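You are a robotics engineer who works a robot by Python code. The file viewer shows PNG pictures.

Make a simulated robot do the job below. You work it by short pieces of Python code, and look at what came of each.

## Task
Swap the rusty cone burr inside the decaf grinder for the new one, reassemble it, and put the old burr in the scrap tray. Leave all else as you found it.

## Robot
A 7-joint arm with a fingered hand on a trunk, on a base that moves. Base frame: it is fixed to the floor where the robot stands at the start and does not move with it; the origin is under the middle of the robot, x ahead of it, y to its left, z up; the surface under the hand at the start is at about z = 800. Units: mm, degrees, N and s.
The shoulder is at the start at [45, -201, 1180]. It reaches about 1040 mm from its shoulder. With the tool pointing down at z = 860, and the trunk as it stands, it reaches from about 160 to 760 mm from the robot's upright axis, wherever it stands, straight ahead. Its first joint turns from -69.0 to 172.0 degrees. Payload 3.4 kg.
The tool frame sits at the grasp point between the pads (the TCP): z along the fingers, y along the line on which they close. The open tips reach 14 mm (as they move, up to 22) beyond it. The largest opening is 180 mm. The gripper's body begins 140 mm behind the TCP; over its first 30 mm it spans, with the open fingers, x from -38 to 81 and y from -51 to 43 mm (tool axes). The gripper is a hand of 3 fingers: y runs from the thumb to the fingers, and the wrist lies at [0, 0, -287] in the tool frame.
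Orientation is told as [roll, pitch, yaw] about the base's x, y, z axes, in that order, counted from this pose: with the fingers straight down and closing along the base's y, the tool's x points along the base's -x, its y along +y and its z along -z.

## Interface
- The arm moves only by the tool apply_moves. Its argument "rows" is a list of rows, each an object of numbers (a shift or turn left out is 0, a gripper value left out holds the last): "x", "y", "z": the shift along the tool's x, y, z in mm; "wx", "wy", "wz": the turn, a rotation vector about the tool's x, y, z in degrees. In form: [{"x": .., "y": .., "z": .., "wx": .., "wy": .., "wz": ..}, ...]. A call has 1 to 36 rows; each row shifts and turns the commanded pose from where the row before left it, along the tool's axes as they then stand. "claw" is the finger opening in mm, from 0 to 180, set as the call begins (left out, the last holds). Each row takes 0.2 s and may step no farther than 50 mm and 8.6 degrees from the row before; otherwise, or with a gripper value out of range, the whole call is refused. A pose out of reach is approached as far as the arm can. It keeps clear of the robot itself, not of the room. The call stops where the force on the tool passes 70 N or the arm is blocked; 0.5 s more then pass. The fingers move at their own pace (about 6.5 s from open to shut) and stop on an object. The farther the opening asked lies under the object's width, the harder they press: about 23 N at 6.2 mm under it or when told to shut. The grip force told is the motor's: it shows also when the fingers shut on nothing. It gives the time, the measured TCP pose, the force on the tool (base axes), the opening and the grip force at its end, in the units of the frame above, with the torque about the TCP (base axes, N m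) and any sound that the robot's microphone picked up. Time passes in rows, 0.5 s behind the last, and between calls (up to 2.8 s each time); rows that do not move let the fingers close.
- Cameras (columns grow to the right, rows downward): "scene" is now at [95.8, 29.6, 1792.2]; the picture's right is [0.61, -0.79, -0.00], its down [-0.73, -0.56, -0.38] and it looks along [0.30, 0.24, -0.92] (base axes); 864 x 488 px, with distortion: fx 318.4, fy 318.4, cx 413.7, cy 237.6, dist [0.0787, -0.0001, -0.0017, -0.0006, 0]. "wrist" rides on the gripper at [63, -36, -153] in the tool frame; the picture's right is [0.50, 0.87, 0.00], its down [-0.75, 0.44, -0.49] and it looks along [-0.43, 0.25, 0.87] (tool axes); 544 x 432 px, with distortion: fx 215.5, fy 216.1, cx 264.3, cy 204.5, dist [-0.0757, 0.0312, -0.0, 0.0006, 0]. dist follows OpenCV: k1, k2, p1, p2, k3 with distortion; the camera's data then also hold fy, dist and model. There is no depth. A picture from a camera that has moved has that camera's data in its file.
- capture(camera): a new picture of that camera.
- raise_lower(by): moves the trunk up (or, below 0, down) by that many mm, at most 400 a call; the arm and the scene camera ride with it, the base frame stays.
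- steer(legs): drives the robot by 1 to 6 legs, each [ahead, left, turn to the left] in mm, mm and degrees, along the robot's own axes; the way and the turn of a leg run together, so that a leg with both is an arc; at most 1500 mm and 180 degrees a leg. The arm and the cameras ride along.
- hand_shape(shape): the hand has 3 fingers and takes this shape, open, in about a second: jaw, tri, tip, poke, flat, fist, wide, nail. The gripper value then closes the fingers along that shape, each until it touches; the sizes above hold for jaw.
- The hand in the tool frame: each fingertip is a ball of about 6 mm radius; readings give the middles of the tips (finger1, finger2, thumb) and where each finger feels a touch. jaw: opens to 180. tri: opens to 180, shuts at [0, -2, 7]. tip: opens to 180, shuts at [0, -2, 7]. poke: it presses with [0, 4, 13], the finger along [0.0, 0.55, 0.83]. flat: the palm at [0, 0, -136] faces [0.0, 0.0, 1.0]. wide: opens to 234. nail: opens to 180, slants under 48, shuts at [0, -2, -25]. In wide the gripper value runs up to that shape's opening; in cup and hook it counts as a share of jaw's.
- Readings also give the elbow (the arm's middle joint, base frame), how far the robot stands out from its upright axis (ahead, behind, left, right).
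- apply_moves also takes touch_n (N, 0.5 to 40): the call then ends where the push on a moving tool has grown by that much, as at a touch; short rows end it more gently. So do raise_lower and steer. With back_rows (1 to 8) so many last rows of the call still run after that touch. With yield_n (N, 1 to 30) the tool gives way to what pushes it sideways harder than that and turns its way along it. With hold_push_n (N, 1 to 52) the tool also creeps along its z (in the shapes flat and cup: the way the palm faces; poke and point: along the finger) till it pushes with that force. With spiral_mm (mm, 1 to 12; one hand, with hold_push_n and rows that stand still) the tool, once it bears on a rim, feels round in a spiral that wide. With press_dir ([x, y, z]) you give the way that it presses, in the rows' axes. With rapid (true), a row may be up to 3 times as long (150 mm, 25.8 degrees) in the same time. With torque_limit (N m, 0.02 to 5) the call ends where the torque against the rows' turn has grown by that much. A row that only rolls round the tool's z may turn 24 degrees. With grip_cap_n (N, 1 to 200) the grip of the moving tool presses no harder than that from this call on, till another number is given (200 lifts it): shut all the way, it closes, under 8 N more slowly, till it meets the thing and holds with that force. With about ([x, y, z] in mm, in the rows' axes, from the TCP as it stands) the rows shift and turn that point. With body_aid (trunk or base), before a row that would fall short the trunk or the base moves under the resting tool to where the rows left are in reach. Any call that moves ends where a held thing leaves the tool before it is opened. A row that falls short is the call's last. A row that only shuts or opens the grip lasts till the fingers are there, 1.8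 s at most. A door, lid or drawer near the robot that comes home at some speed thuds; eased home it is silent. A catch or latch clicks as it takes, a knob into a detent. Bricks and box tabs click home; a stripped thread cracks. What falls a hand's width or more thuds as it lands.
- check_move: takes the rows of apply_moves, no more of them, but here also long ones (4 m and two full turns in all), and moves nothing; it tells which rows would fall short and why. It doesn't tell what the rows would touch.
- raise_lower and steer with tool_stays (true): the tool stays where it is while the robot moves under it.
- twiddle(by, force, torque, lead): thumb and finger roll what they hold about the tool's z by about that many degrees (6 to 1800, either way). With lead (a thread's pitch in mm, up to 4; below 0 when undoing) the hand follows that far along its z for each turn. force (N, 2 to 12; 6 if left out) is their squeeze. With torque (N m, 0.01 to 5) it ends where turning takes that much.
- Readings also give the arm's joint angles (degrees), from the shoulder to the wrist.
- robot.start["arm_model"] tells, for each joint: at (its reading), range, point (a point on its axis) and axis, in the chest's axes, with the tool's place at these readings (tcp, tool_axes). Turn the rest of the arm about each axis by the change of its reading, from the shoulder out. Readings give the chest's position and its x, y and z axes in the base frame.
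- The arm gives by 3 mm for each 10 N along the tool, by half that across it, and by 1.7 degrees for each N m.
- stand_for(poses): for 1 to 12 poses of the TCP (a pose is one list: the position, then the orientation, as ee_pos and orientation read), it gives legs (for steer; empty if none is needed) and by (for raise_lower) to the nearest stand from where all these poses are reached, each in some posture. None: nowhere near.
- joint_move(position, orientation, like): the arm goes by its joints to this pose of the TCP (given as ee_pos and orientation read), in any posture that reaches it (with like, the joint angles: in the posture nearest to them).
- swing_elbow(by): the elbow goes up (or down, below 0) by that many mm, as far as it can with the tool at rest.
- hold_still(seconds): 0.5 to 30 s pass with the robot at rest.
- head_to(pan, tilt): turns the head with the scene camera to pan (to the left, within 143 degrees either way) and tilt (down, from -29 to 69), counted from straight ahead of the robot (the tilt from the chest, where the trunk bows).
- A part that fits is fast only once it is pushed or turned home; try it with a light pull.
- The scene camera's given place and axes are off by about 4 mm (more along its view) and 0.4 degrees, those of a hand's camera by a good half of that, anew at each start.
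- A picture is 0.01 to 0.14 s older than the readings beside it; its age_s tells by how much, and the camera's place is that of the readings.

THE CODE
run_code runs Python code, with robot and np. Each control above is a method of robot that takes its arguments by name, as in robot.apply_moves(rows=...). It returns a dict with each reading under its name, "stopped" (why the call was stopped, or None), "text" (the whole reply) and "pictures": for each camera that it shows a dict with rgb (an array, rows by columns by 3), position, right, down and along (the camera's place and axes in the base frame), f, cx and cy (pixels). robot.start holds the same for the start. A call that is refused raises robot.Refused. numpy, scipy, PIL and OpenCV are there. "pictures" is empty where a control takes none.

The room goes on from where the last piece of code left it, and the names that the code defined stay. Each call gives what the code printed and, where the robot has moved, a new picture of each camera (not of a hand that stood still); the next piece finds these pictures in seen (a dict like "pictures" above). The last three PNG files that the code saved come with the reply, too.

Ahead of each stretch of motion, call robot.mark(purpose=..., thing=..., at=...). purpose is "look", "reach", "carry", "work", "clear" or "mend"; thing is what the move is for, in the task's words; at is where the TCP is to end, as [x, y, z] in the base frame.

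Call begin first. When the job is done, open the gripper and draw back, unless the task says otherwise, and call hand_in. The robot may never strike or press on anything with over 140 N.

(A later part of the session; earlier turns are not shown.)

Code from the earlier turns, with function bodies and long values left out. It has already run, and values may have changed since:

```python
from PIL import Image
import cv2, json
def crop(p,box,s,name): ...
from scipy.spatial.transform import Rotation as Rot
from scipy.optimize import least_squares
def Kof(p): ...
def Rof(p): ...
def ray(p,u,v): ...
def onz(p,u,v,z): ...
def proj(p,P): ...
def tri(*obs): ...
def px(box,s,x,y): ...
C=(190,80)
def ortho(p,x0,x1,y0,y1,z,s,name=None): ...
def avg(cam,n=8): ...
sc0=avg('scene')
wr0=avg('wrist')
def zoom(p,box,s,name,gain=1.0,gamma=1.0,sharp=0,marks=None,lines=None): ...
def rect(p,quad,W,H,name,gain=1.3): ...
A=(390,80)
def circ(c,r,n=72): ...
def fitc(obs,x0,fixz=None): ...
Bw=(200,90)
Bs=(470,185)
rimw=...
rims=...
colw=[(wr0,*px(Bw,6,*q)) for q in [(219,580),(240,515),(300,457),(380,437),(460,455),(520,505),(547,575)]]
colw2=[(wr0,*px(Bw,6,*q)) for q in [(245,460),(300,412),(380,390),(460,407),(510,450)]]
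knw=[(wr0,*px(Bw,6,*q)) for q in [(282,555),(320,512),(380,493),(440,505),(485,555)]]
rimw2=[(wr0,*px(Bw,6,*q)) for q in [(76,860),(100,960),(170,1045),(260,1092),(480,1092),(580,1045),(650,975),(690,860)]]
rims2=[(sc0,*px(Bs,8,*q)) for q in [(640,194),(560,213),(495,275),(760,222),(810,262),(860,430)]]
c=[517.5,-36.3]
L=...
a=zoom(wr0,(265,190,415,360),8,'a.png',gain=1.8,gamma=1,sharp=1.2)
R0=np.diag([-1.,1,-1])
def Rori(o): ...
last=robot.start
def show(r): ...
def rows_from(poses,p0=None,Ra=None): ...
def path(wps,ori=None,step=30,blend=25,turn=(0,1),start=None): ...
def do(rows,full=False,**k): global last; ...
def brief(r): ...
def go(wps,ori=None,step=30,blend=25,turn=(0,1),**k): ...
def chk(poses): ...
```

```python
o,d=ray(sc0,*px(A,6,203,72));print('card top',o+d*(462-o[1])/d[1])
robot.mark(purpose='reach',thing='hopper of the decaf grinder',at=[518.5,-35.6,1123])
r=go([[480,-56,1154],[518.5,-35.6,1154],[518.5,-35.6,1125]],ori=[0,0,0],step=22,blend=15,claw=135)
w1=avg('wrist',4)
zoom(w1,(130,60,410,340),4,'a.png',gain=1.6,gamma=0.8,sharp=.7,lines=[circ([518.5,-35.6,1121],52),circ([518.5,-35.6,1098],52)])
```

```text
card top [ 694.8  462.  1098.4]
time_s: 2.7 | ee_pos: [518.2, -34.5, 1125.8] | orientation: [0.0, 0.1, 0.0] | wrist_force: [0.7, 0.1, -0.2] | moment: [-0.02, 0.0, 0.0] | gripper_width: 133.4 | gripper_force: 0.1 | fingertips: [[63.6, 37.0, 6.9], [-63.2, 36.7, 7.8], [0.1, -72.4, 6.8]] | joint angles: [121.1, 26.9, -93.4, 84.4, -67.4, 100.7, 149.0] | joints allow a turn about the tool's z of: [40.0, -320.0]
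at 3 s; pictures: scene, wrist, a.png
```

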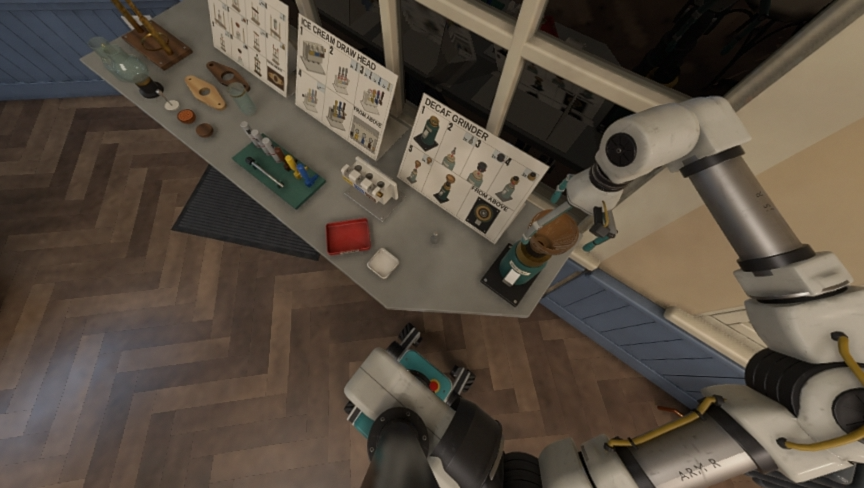

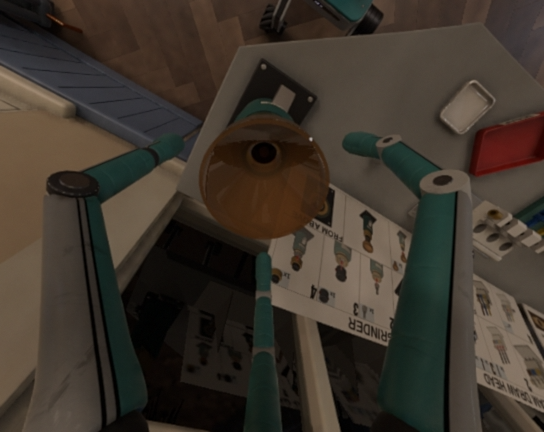

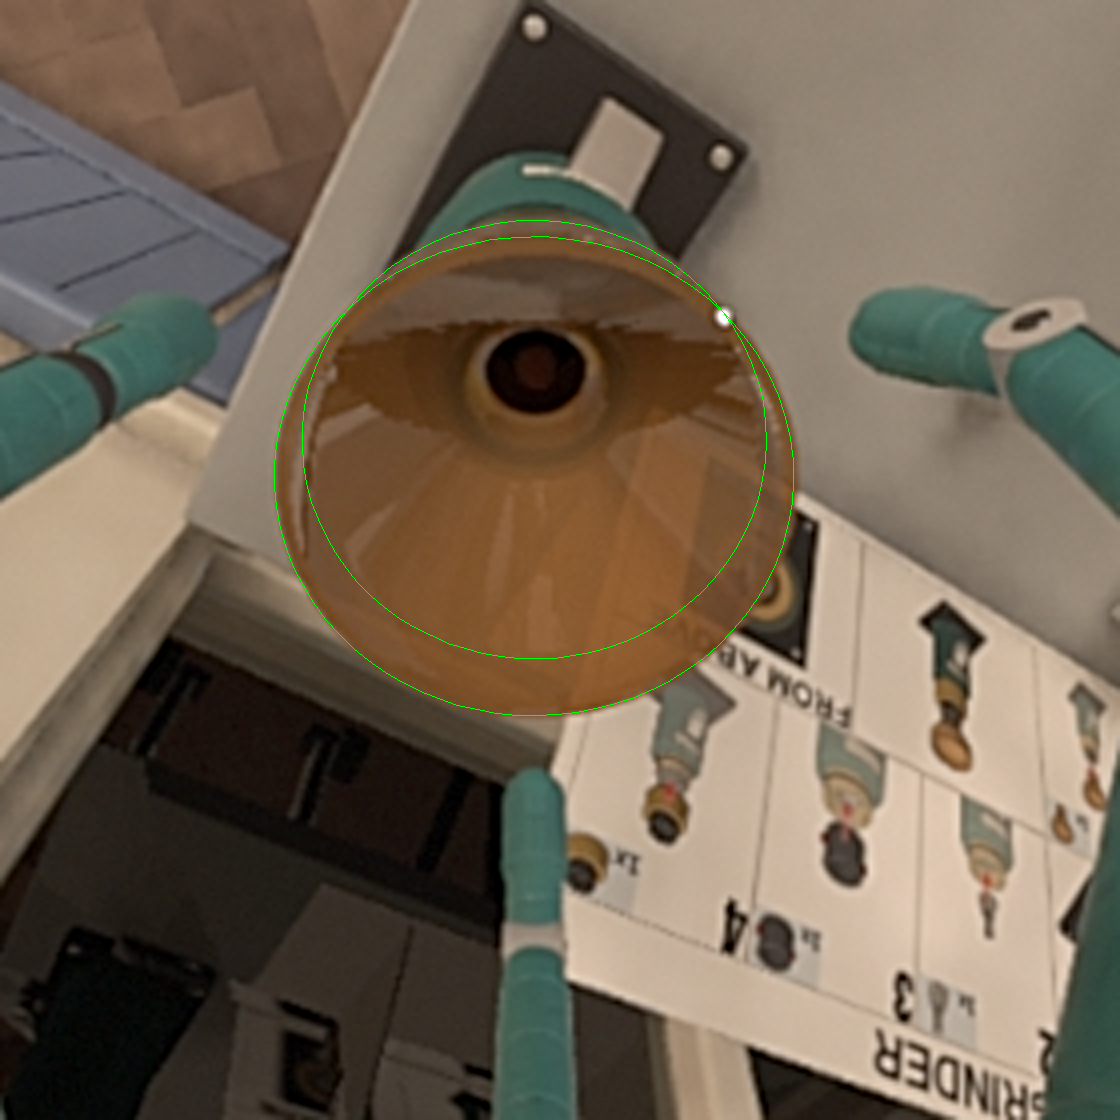

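```python
Z={}
robot.mark(purpose='reach',thing='hopper of the decaf grinder',at=[518.2,-35.2,1115])
r=do(path([[518.2,-35.2,1115]],ori=[0,0,0])+[dict(x=0)]*5,claw=90,grip_cap_n=12)
```

```text
time_s: 4.4 | ee_pos: [517.9, -35.2, 1117.8] | orientation: [0.1, 0.2, 0.0] | wrist_force: [-1.2, 0.5, 0.6] | mean force: [-0.9, 0.38, 1.18] | moment: [0.07, 0.04, 0.0] | gripper_width: 94.1 | gripper_force: 11.8 | fingertips: [[48.2, 26.8, 7.0], [-46.1, 27.2, 6.9], [-0.6, -54.3, 6.1]] | touch: [[44.3, 26.1, 6.4], [-42.6, 24.8, 7.5], [-0.2, -50.8, 7.1]] | joint angles: [120.4, 27.3, -93.6, 85.2, -67.8, 99.9, 149.2] | joints allow a turn about the tool's z of: [40.0, -320.0]
at 4 s; pictures: scene, wrist
```

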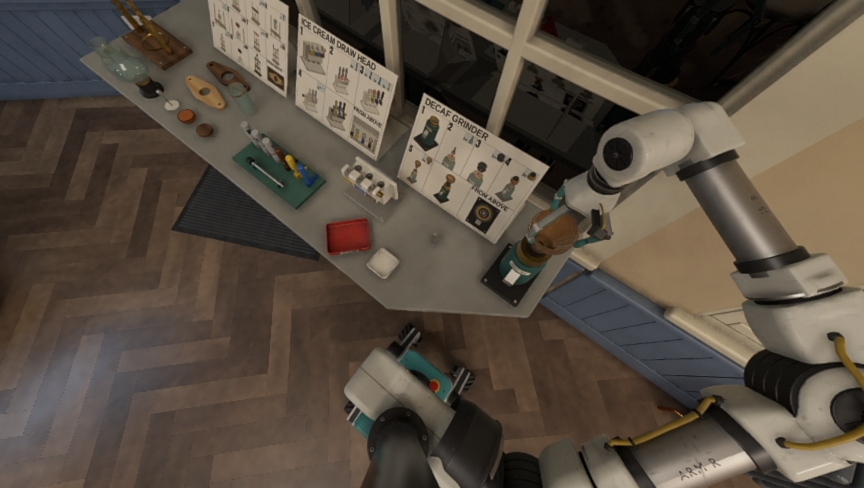

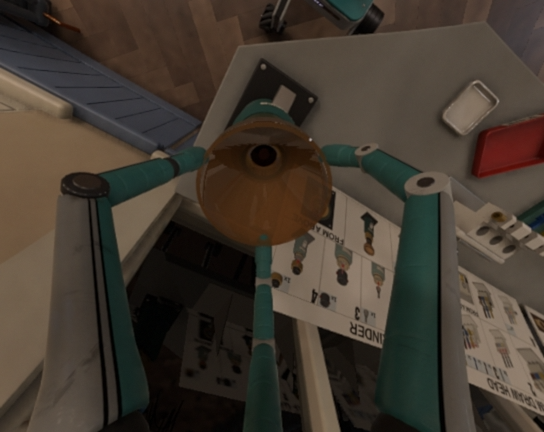

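```python
Z['hopper_grasp']=(last['ee_pos'],last['orientation']); wH=avg('wrist',4)
robot.mark(purpose='work',thing='hopper: lift it out of the collar',at=[518,-35.2,1163])
r=go([[518,-35.2,1163]],ori=[0,0,0],step=5,touch_n=7)
s2=avg('scene',4);zoom(s2,(480,170,610,300),8,'a.png',gain=1.4,gamma=0.8,sharp=1)
```

```text
time_s: 7.3 | ee_pos: [517.0, -35.9, 1160.9] | orientation: [-0.1, -0.1, 0.0] | wrist_force: [-0.6, -0.1, -0.9] | moment: [0.01, 0.0, -0.01] | gripper_width: 94.0 | gripper_force: 11.8 | fingertips: [[46.8, 28.1, 7.0], [-46.1, 27.2, 6.9], [-0.6, -54.3, 6.1]] | touch: [[43.7, 26.4, 6.7], [-42.3, 25.5, 7.1], [0.7, -49.7, 6.6]] | joint angles: [126.1, 25.8, -96.3, 81.5, -63.5, 101.6, 146.8] | joints allow a turn about the tool's z of: [30.0, -320.0]
at 7 s; pictures: scene, wrist, a.png
```

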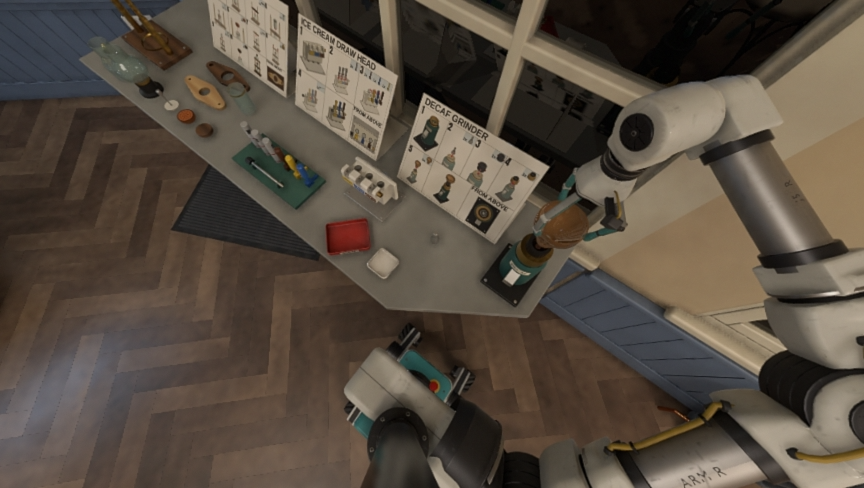

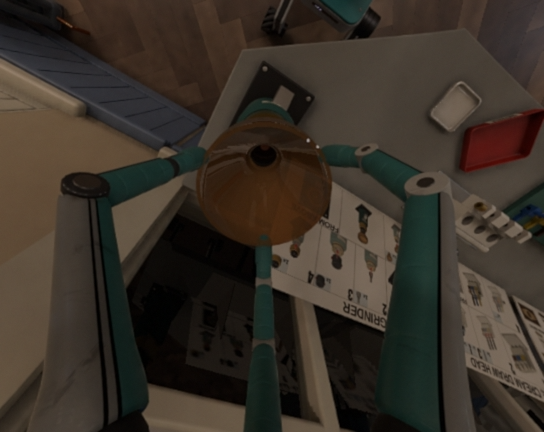

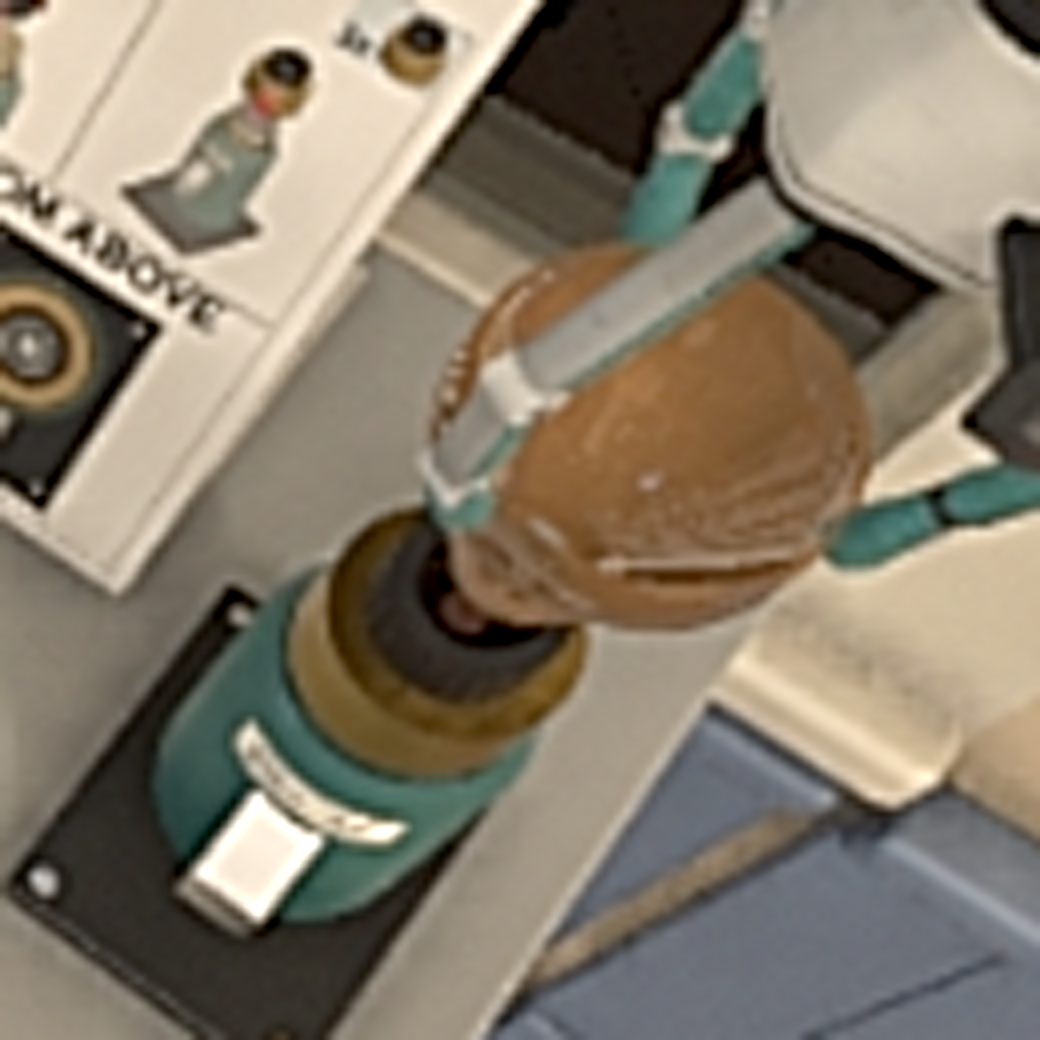

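```python
Bs=(480,170)
neck=[(s2,*px(Bs,8,*q)) for q in [(450,555),(460,585),(485,612),(520,624),(550,622)]]
for z in (1040,1050,1060,1070,1080): print('neck',fitc(neck,[520,-35,0,18],z))
kn=[(s2,*px(Bs,8,*q)) for q in [(425,580),(432,615),(460,640),(500,645),(530,635)]]
for z in (1010,1020,1030,1040): print('hole',fitc(kn,[520,-35,0,18],z))
kn=[(s2,*px(Bs,8,*q)) for q in [(368,600),(380,655),(420,693),(470,700),(520,682),(560,640)]]
for z in (1000,1010,1020): print('knurl base',fitc(kn,[520,-35,0,18],z))
# table height from wrist views
w2=avg('wrist',4)
def cs(p,u,v,w=3):
    g=cv2.cvtColor(p['rgb'],cv2.COLOR_RGB2GRAY).astype(np.float32)
    u0,v0=int(round(u)),int(round(v));a=g[v0-w:v0+w+1,u0-w:u0+w+1];a=np.clip(a-(a.min()+.4*(a.max()-a.min())),0,None)
    Y,X=np.mgrid[-w:w+1,-w:w+1];return u0+(a*X).sum()/a.sum(),v0+(a*Y).sum()/a.sum()
for P in ([429.6,17.8,815],[428.9,-88.5,815]):
    print(tri(*[(p,*cs(p,*proj(p,P)[0])) for p in (wr0,w1,wH,w2)]))
```

```text
neck (array([ 536.2,  -40.6, 1040. ,   21. ]), 0.14)
neck (array([ 530.4,  -39.7, 1050. ,   20.7]), 0.14)
neck (array([ 524.5,  -38.7, 1060. ,   20.4]), 0.13)
neck (array([ 518.7,  -37.8, 1070. ,   20.2]), 0.13)
neck (array([ 512.8,  -36.9, 1080. ,   19.9]), 0.13)
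hole (array([ 537.3,  -39.7, 1010. ,   18.8]), 0.38)
hole (array([ 531.6,  -38.8, 1020. ,   18.5]), 0.37)
hole (array([ 526. ,  -38. , 1030. ,   18.3]), 0.37)
hole (array([ 520.3,  -37.1, 1040. ,   18.1]), 0.36)
knurl base (array([ 531.7,  -38.2, 1000. ,   30.4]), 1.38)
knurl base (array([ 526.2,  -37.4, 1010. ,   30. ]), 1.37)
knurl base (array([ 520.7,  -36.5, 1020. ,   29.7]), 1.35)
(array([429.7,  18.8, 814.9]), [0.6, 0.1, 0.7, 0.4])
(array([427.9, -88.1, 817.5]), [0.8, 0.2, 0.5, 0.3])
at 7 s; pictures: none, as the robot has not moved
```

```python
def toolray(p,st,u,v):
    o,d=ray(p,u,v);R=Rori(st['orientation']);return R.T@(o-np.array(st['ee_pos'])),R.T@d
for uv in [(85,185),(60,185),(160,156),(45,420)]:
    o,d=toolray(w2,last,*uv);print(o+d*(9-o[0])/d[0])
for yaw in (0,30):
    chk([[365,60,1160,0,0,yaw],[365,60,900,0,0,yaw],[365,60,1000,0,0,yaw],[495,105,1000,0,0,yaw],[495,105,845,0,0,yaw],[310,175,830,0,0,yaw],[385,215,850,0,0,yaw],[450,223,850,0,0,yaw],[450,223,1050,0,0,yaw],[518,-36,1050,0,0,yaw]])
```

```text
[  9.  -73.5 -87.3]
[  9.  -77.7 -92. ]
[  9.  -66.5 -43.6]
[   9.   -42.4 -138.8]
every row is in reach
fingertips at the last pose, as now bent (base frame): [[472.0, -7.0, 1043.0], [565.0, -8.0, 1043.0], [519.0, -89.0, 1043.0]]
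every row is in reach
fingertips at the last pose, as now bent (base frame): [[465.0, -34.0, 1043.0], [546.0, 11.0, 1043.0], [546.0, -82.0, 1043.0]]
at 7 s; pictures: scene, wrist
```

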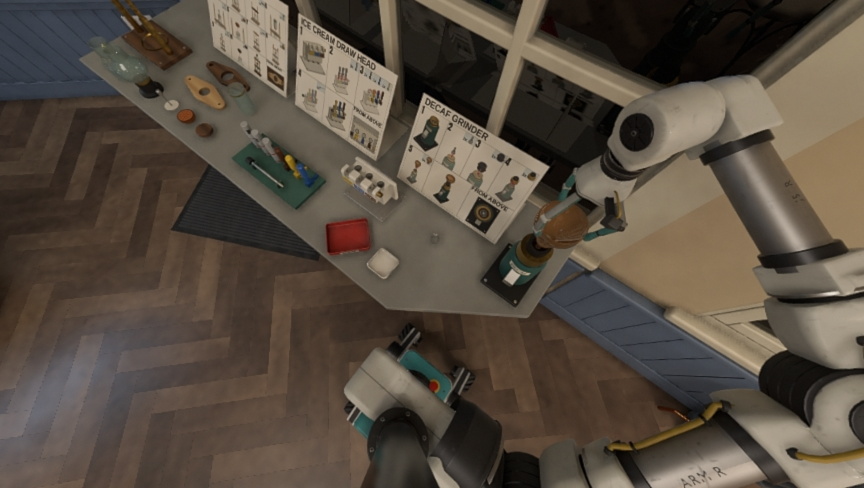

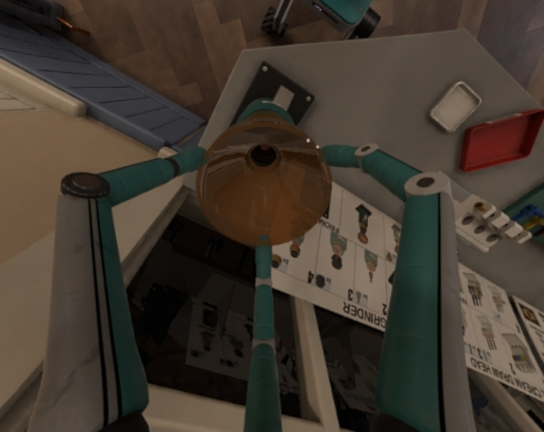

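```python
robot.mark(purpose='carry',thing='hopper: stand it on the counter',at=[368,62,902])
r=go([[368,62,1165],[368,62,928]],ori=[0,0,0],step=35,blend=80)
r=go([[368,62,888]],ori=[0,0,0],step=2.5,touch_n=2)
```

```text
time_s: 10.4 | ee_pos: [369.5, 64.2, 927.0] | orientation: [-0.2, -0.1, 0.0] | wrist_force: [0.0, -0.1, -1.0] | moment: [0.02, 0.02, -0.03] | gripper_width: 94.0 | gripper_force: 11.5 | fingertips: [[46.8, 28.1, 7.0], [-46.1, 27.2, 6.9], [-0.5, -52.7, 6.8]] | touch: [[44.4, 25.9, 7.9], [-43.4, 25.9, 8.2], [0.6, -50.0, 7.7]] | joint angles: [131.1, 10.3, -122.4, 112.1, -61.2, 57.8, 172.8] | joints allow a turn about the tool's z of: [30.0, -350.0]
time_s: 13.5 | ee_pos: [368.8, 61.6, 904.3] | orientation: [-0.1, -0.1, 0.0] | wrist_force: [0.0, -0.8, 0.2] | moment: [0.03, 0.04, 0.0] | gripper_width: 94.4 | gripper_force: 11.5 | fingertips: [[46.8, 28.1, 7.0], [-46.1, 27.2, 6.9], [-0.1, -54.2, 6.5]] | touch: [[44.4, 26.1, 7.4], [-42.3, 26.6, 6.6], [0.0, -49.9, 7.1]] | joint angles: [131.7, 8.0, -126.6, 112.8, -60.9, 52.7, 172.5] | joints allow a turn about the tool's z of: [20.0, -350.0] | stopped in row 13: the force on the tool changed by as much as was asked; the commanded pose now lies on the row's line, as far along as the tool got
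at 14 s; pictures: scene, wrist
```

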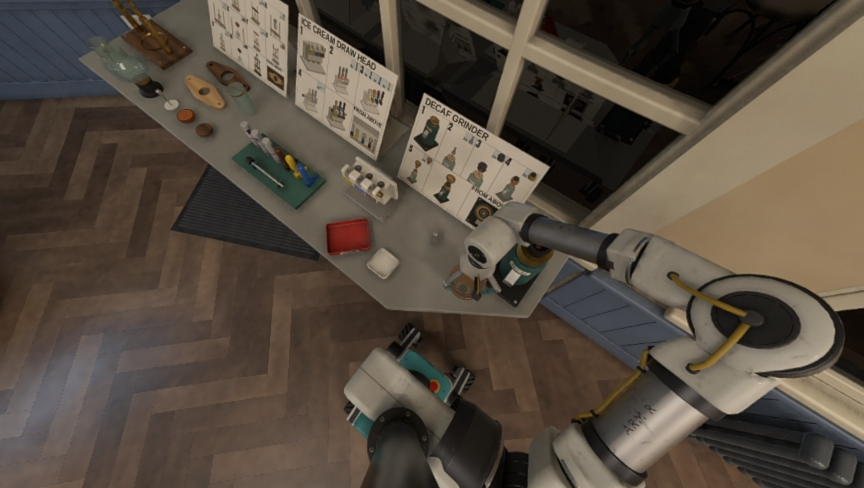

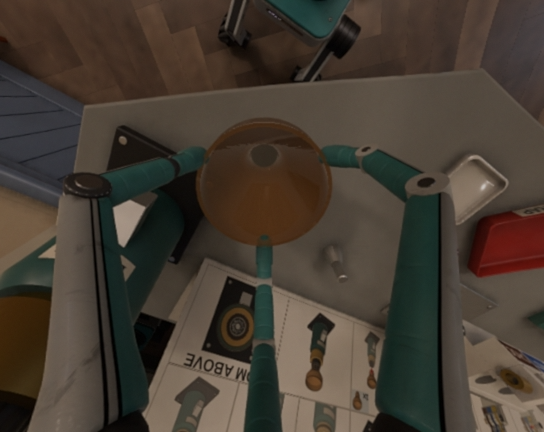

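```python
Z['hopper_put']=(last['ee_pos'],last['orientation'])
w3=avg('wrist',6)
zoom(w3,(300,225,370,295),12,'a.png',gain=1.8,gamma=0.9,sharp=.7)
robot.mark(purpose='clear',thing='hopper',at=[368.8,61.6,904])
r=do([dict(x=0)]*3,claw=125)
w4=avg('wrist',2)
robot.mark(purpose='reach',thing='collar of the decaf grinder',at=[518,-35.5,1070])
r=go([[368.8,61.6,1095],[518,-35.5,1095],[518,-35.5,1070]],ori=[0,0,0],step=35,blend=[80,20])
w5=avg('wrist',6)
zoom(w5,(180,70,350,240),6,'b.png',gain=1.8,gamma=0.75,sharp=.7)
a=zoom(w5,(260,200,420,400),6,'c.png',gain=1.7,gamma=1,sharp=1.2)
Image.fromarray(a).rotate(180).save('c.png')
```

```text
time_s: 15.3 | ee_pos: [368.7, 61.5, 902.9] | orientation: [-0.2, -0.1, 0.0] | wrist_force: [-0.6, -0.3, 0.5] | mean force: [0.05, 0.0, 0.13] | moment: [0.01, -0.01, 0.03] | gripper_width: 124.6 | gripper_force: 0.1 | fingertips: [[58.3, 33.7, 6.8], [-58.9, 35.2, 7.0], [-0.1, -69.0, 7.3]] | joint angles: [131.8, 8.1, -126.7, 113.0, -61.0, 52.7, 172.6] | joints allow a turn about the tool's z of: [20.0, -350.0]
time_s: 18.5 | ee_pos: [518.0, -34.1, 1069.2] | orientation: [0.3, -0.2, 0.0] | wrist_force: [0.5, 0.0, -0.3] | moment: [-0.02, 0.0, 0.0] | gripper_width: 124.7 | gripper_force: 0.1 | fingertips: [[58.3, 33.7, 6.8], [-58.9, 35.2, 7.0], [-0.1, -69.0, 7.3]] | joint angles: [135.5, 24.6, -121.7, 90.9, -53.3, 79.5, 142.5] | joints allow a turn about the tool's z of: [40.0, -320.0]
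at 19 s; pictures: scene, wrist, a.png, b.png, c.png
```

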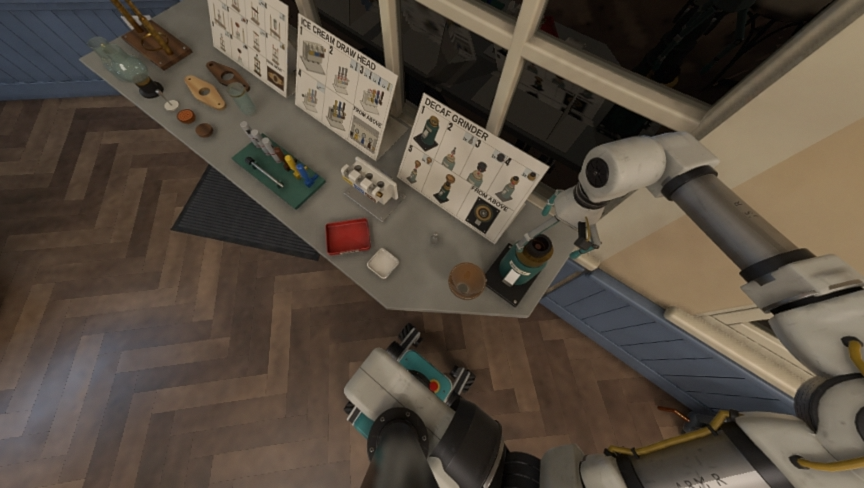

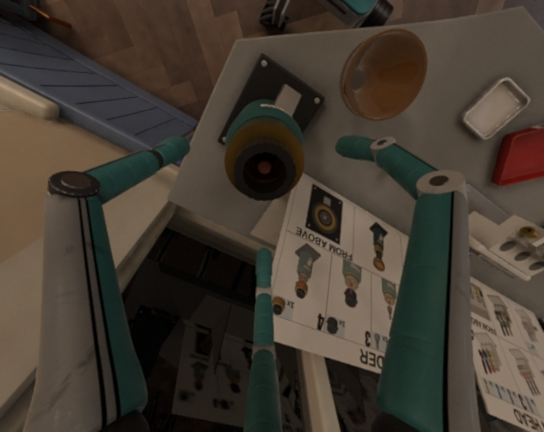

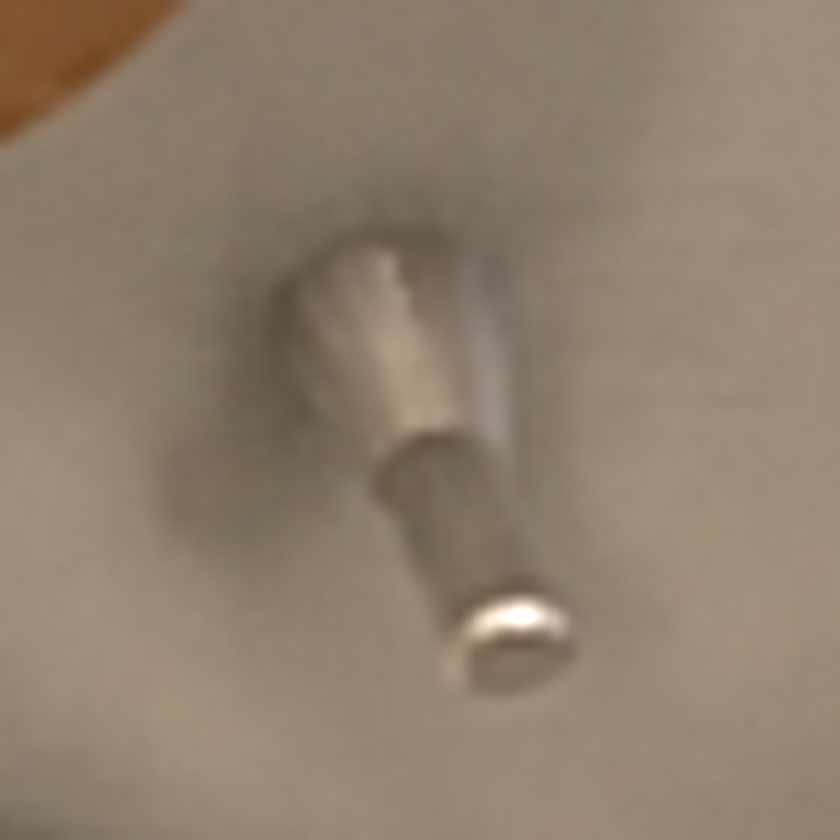

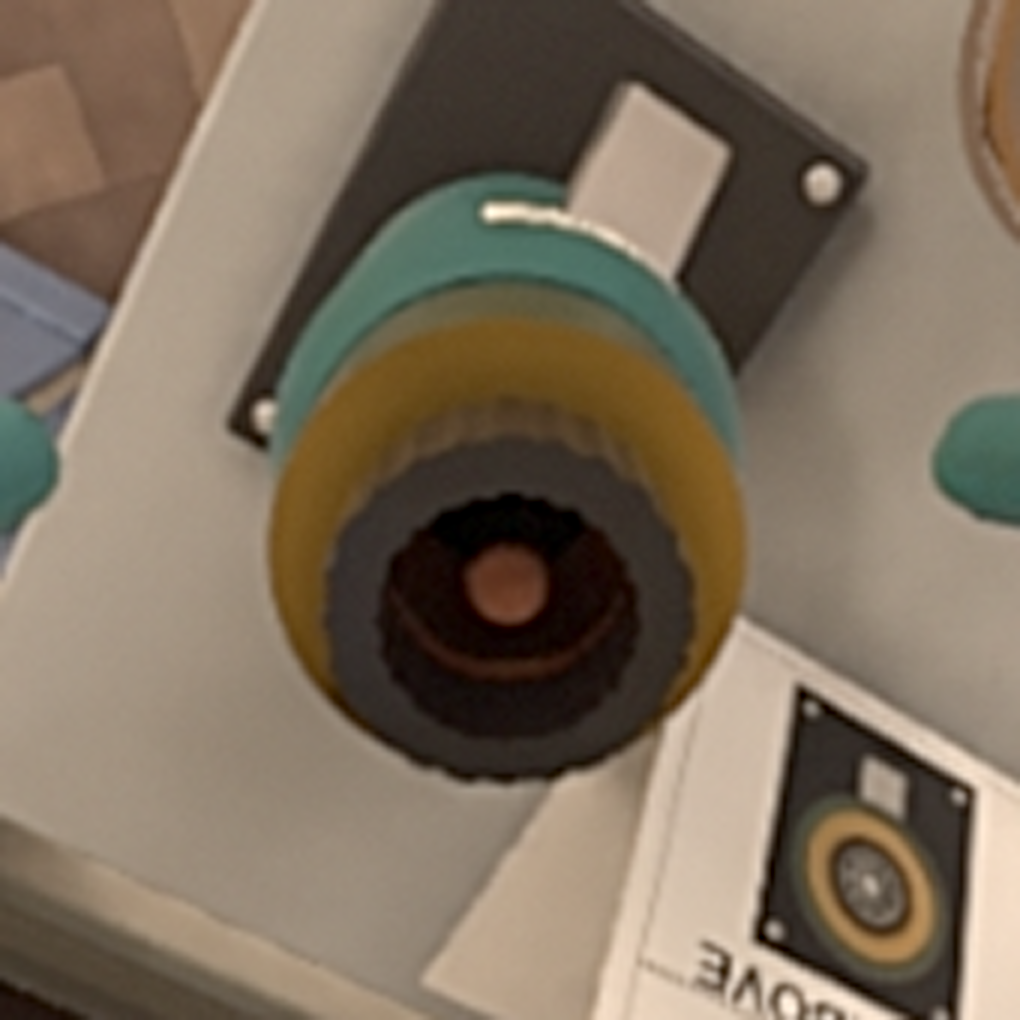

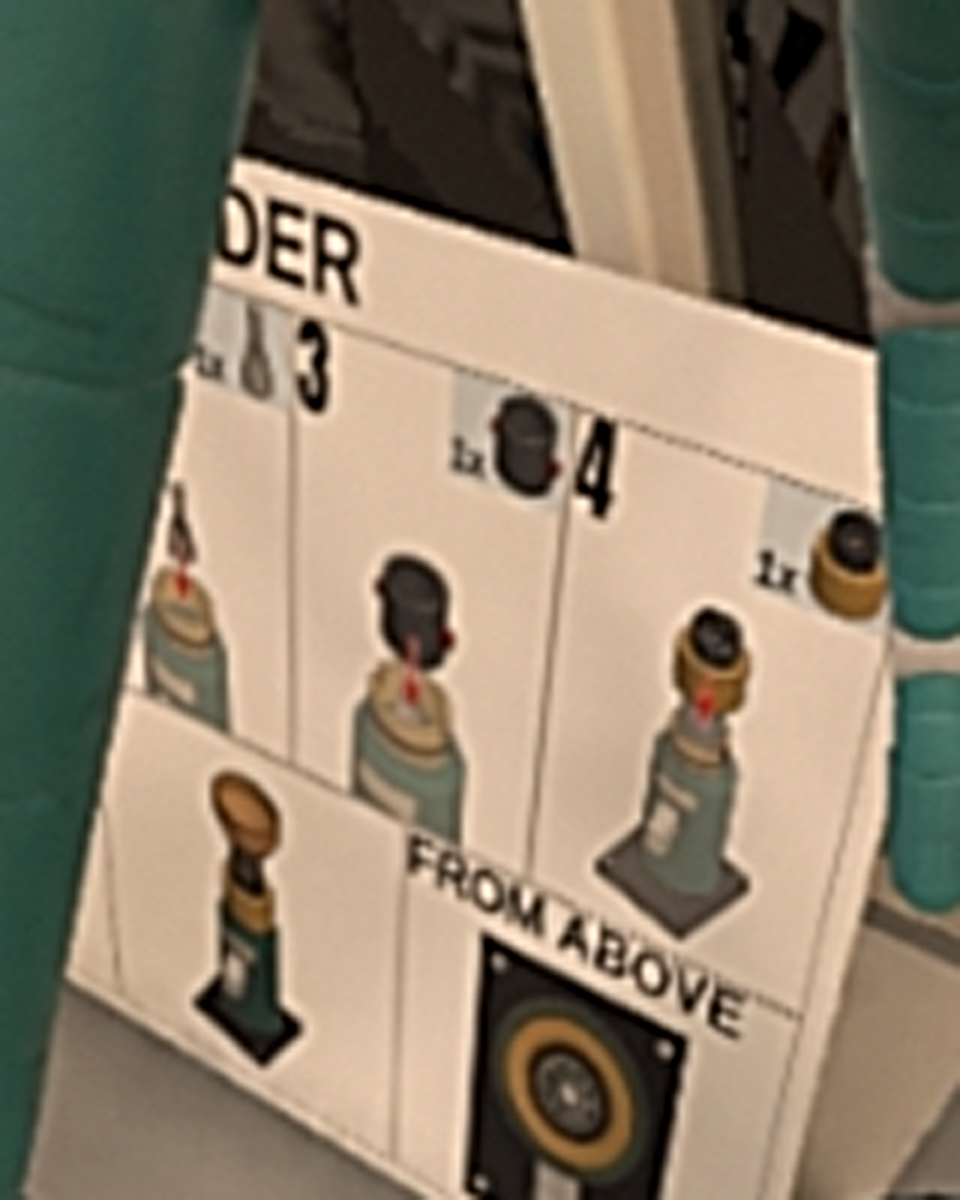

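```python
Bw=(180,70)
def pts(p,B,s,L): return [(p,*px(B,s,*q)) for q in L]
kn=pts(w5,Bw,6,[(327,610),(350,515),(420,455),(510,434),(600,455),(670,520),(696,610),(670,700),(600,760),(510,781),(420,762),(350,700)])
ho=pts(w5,Bw,6,[(380,610),(415,530),(510,492),(605,530),(639,610),(605,698),(510,738),(415,700)])
br=pts(w5,Bw,6,[(268,540),(295,430),(380,348),(510,316),(630,348),(715,425),(749,540),(715,655),(300,660)])
for z in (1020,1030,1035,1040): print('knurl',fitc(kn,[518,-35,0,28],z),fitc(ho,[518,-35,0,20],z))
for z in (995,1000,1005,1010): print('brass',fitc(br,[518,-35,0,40],z))
print(fitc(br+colw,[518,-35,1005,40]))
for z in (1000,1010,1020): print('stem',onz(w5,*px(Bw,6,507,585),z),onz(w1,*px((130,60),4,536,368),z))
print('new tip',tri((w3,*px((300,225),12,518,655)),(wr0,*px(C,4,750,434))),tri((w3,*px((300,225),12,518,655)),(sc0,*px((310,180),4,502,218))))
nb=pts(w3,(300,225),12,[(270,330),(295,270),(350,235),(420,232),(480,262),(510,310),(285,385)])
for z in (800,805,810): print('nb',fitc(nb,[450,223,0,15],z))
for z in (860,865,870,875): print(onz(w3,*px((300,225),12,518,655),z))
```

```text
knurl (array([ 521.5,  -31.5, 1020. ,   30.7]), 0.25) (array([ 521.7,  -31.5, 1020. ,   21.6]), 0.09)
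knurl (array([ 518.1,  -33.5, 1030. ,   29.2]), 0.24) (array([ 518.3,  -33.5, 1030. ,   20.5]), 0.08)
knurl (array([ 516.4,  -34.5, 1035. ,   28.4]), 0.23) (array([ 516.6,  -34.5, 1035. ,   20. ]), 0.08)
knurl (array([ 514.7,  -35.5, 1040. ,   27.6]), 0.23) (array([ 514.9,  -35.5, 1040. ,   19.4]), 0.08)
brass (array([520.8, -32.4, 995. ,  43.6]), 0.35)
brass (array([ 519.3,  -33.3, 1000. ,   42.6]), 0.34)
brass (array([ 517.9,  -34.1, 1005. ,   41.7]), 0.33)
brass (array([ 516.4,  -35. , 1010. ,   40.7]), 0.32)
(array([ 516.6,  -35.4, 1009.4,   40.7]), 0.54)
stem [ 522.8  -31.3 1000. ] [ 522.6  -32.7 1000. ]
stem [ 519.7  -33.1 1010. ] [ 520.2  -34.1 1010. ]
stem [ 516.5  -34.9 1020. ] [ 517.8  -35.5 1020. ]
new tip (array([445.5, 222.3, 859.7]), [1.7, 1.7]) (array([447.8, 223.9, 860.1]), [2.3, 2.3])
nb (array([449.2, 228.8, 800. ,  15.6]), 0.56)
nb (array([446.4, 224.8, 805. ,  15.3]), 0.55)
nb (array([443.6, 220.8, 810. ,  15. ]), 0.54)
[445.4 224.3 860. ]
[441.8 219.2 865. ]
[438.1 214.  870. ]
[434.5 208.9 875. ]
at 19 s; pictures: none, as the robot has not moved
```

```python
robot.mark(purpose='reach',thing='collar of the decaf grinder',at=[517.2,-35.2,1028])
r=do(path([[517.2,-35.2,1028]],ori=[0,0,0],step=12)+[dict(x=0)]*10,claw=40,grip_cap_n=15)
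```

```text
time_s: 21.9 | ee_pos: [517.1, -37.9, 1032.2] | orientation: [0.5, 0.1, 0.1] | wrist_force: [0.4, 0.2, 6.5] | mean force: [0.93, 0.67, 6.62] | moment: [0.08, -0.02, -0.02] | gripper_width: 51.6 | gripper_force: 15.1 | fingertips: [[28.8, 16.8, 7.2], [-27.8, 16.7, 6.2], [-0.1, -28.4, 6.3]] | touch: [[26.2, 14.9, 7.2], [-24.8, 15.2, 6.8], [0.0, -24.0, 5.9]] | joint angles: [133.5, 25.0, -123.9, 93.4, -55.0, 75.4, 143.2] | joints allow a turn about the tool's z of: [40.0, -320.0]
at 22 s; pictures: scene, wrist
```

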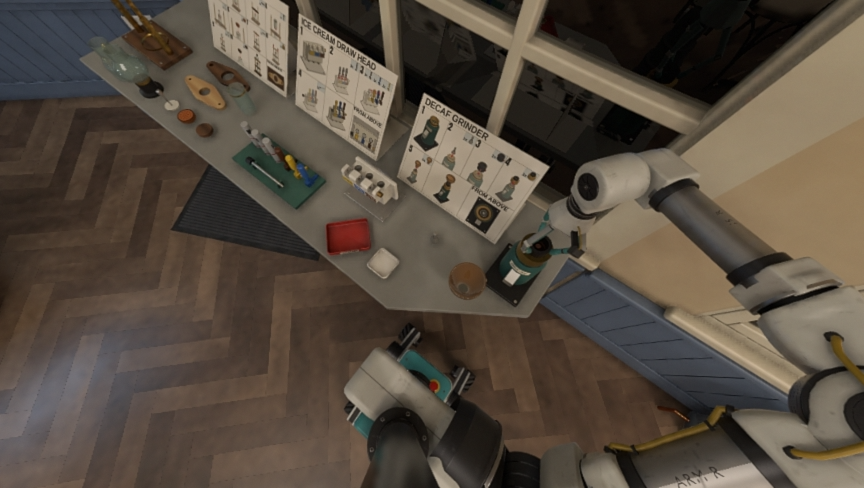

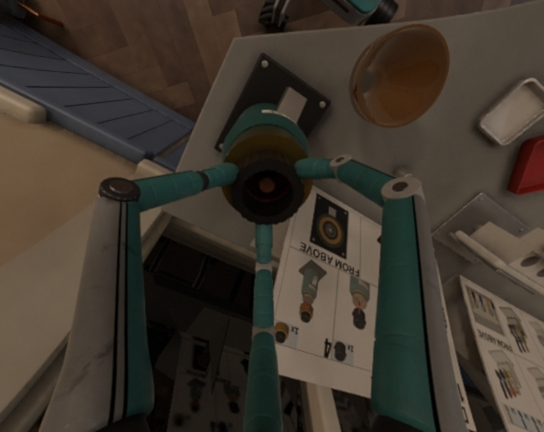

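```python
Z['collar_grasp']=(last['ee_pos'],last['orientation']); wC=avg('wrist',4)
robot.mark(purpose='work',thing='collar: lift it off the grinder',at=[517,-37,1085])
r=go([[517,-37,1085]],ori=[0,0,0],step=4.5,touch_n=14)
s3=avg('scene',4);zoom(s3,(480,170,610,300),8,'a.png',gain=1.4,gamma=0.8,sharp=1)
```

```text
time_s: 23.5 | ee_pos: [515.8, -38.1, 1035.0] | orientation: [-0.1, 0.1, 0.0] | wrist_force: [-0.1, 0.4, -5.3] | moment: [-0.06, 0.03, 0.02] | gripper_width: 51.3 | gripper_force: 14.9 | fingertips: [[28.8, 16.8, 7.2], [-27.8, 16.7, 6.2], [-0.1, -28.4, 6.3]] | touch: [[26.0, 15.3, 6.9], [-25.3, 14.7, 7.3], [0.7, -24.5, 5.6]] | joint angles: [133.7, 24.7, -123.7, 93.4, -55.2, 75.8, 143.6] | joints allow a turn about the tool's z of: [40.0, -320.0] | stopped in row 5: the force on the tool changed by as much as was asked; the commanded pose now lies on the row's line, as far along as the tool got
at 24 s; pictures: scene, wrist, a.png
```

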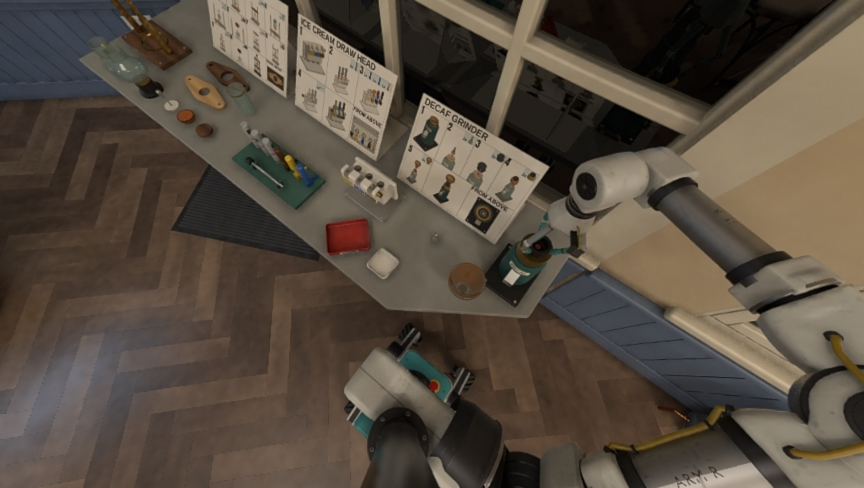

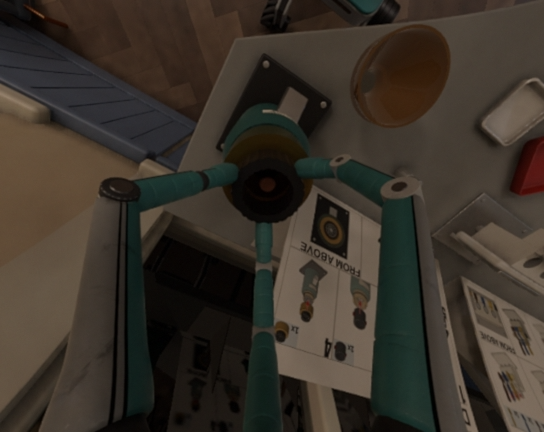

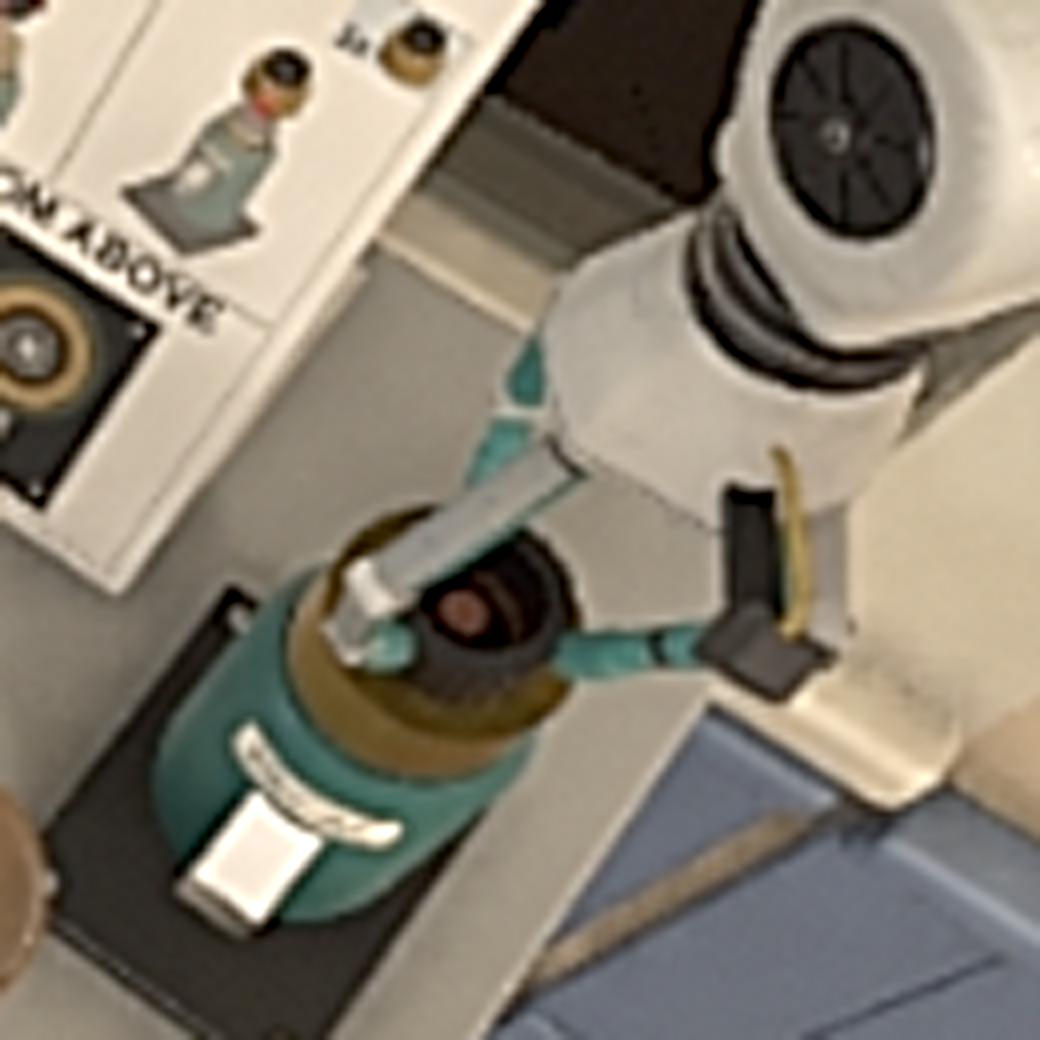

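```python
w6=avg('wrist',6)
a=zoom(wC,(210,95,330,235),6,'a.png',gain=2.2,gamma=0.7,sharp=.7);b=zoom(w6,(210,95,330,235),6,'a.png',gain=2.2,gamma=0.7,sharp=.7)
Image.fromarray(np.hstack([a,b])).save('a.png')
a=zoom(s2,(500,225,565,290),10,'b.png',gain=1.6,gamma=0.8,sharp=.7);b=zoom(s3,(500,225,565,290),10,'b.png',gain=1.6,gamma=0.8,sharp=.7)
Image.fromarray(np.hstack([a,b])).save('b.png')
print([robot.capture(camera='wrist').get('wrist_force') for i in range(4)])
```

```text
[None, None, None, None]
at 24 s; pictures: a.png, b.png
```

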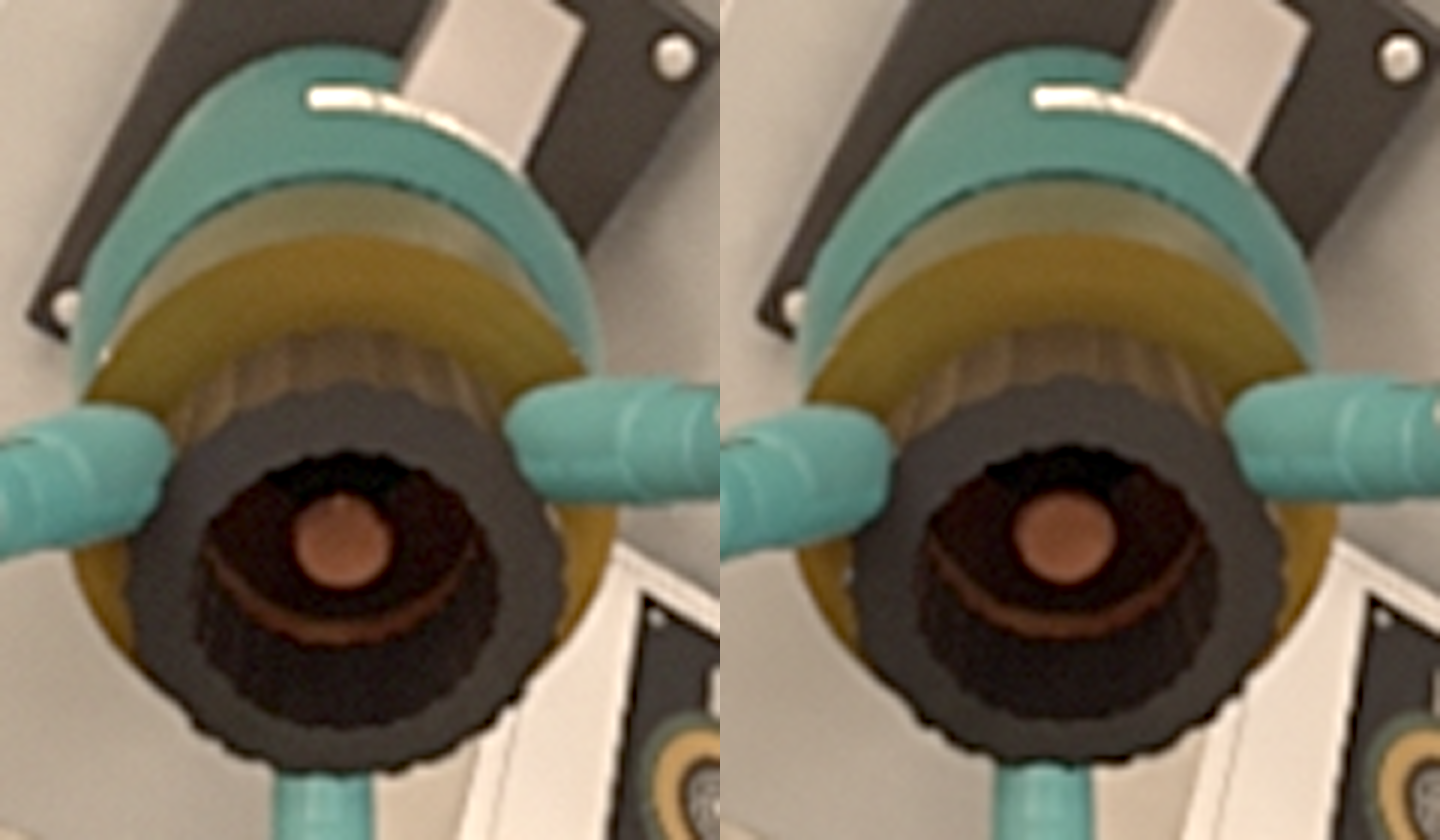

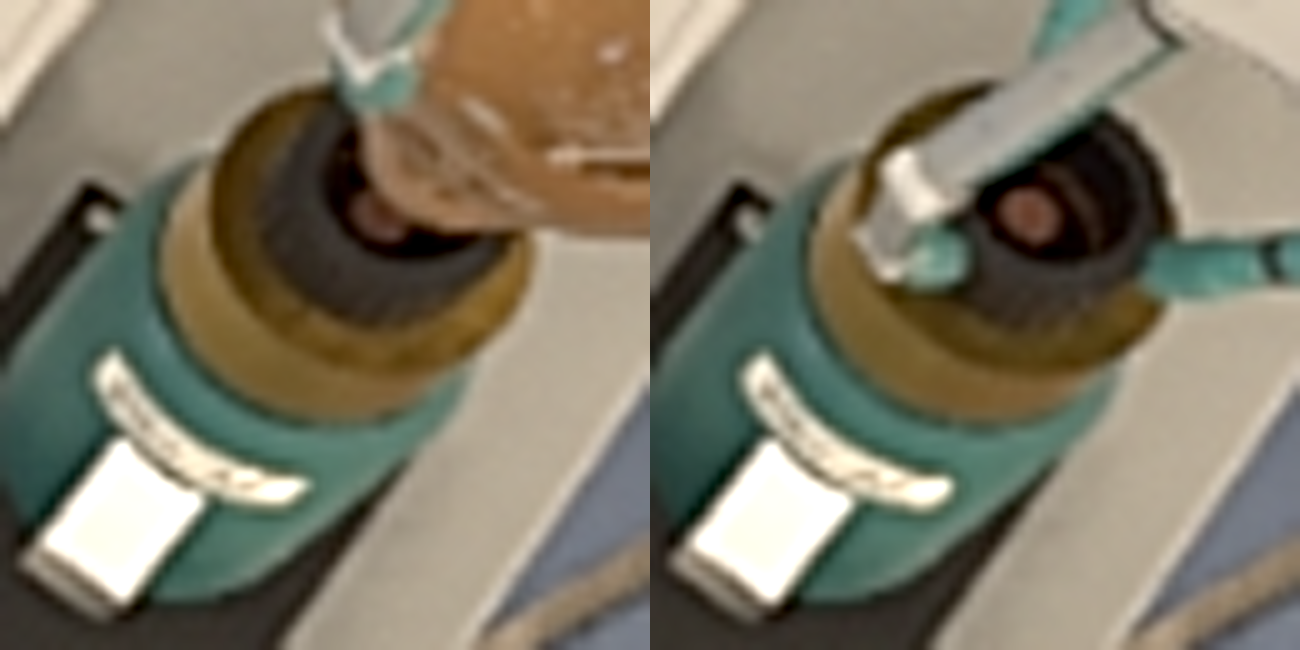

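```python
def tipc(r):
    T=np.array(r['fingertips'])[:,:2];A_=2*(T[1:]-T[0]);b=(T[1:]**2).sum(1)-(T[0]**2).sum();c=np.linalg.solve(A_,b)
    return c,np.linalg.norm(T[0]-c),np.array(r['ee_pos'])+Rori(r['orientation'])@np.r_[c,7]
print(tipc(last))
robot.mark(purpose='work',thing='collar: turn it loose',at=[517,-38,1035])
r=do([dict(wz=-a) for a in (2,3,4,5,5,5,5,4)],about=[0.5,3,0],torque_limit=0.5)
print(tipc(last))
```

```text
(array([0.5, 3. ]), np.float64(31.446129000279175), array([ 515.3,  -35.1, 1028. ]))
time_s: 26.5 | ee_pos: [519.0, -37.5, 1034.9] | orientation: [0.1, 0.2, 32.9] | wrist_force: [1.1, 0.1, -5.4] | moment: [-0.02, -0.02, -0.07] | gripper_width: 50.2 | gripper_force: 15.5 | fingertips: [[30.2, 16.4, 7.7], [-27.1, 18.4, 7.5], [-0.1, -28.4, 6.3]] | touch: [[27.4, 14.5, 8.0], [-23.4, 16.4, 6.1], [-0.5, -25.8, 6.1]] | joint angles: [129.7, 26.0, -118.0, 92.3, -59.0, 79.7, 112.7] | joints allow a turn about the tool's z of: [70.0, -290.0]
(array([1.1, 3.5]), np.float64(31.880904605456507), array([ 516.2,  -35.2, 1027.9]))
at 27 s; pictures: scene, wrist
```

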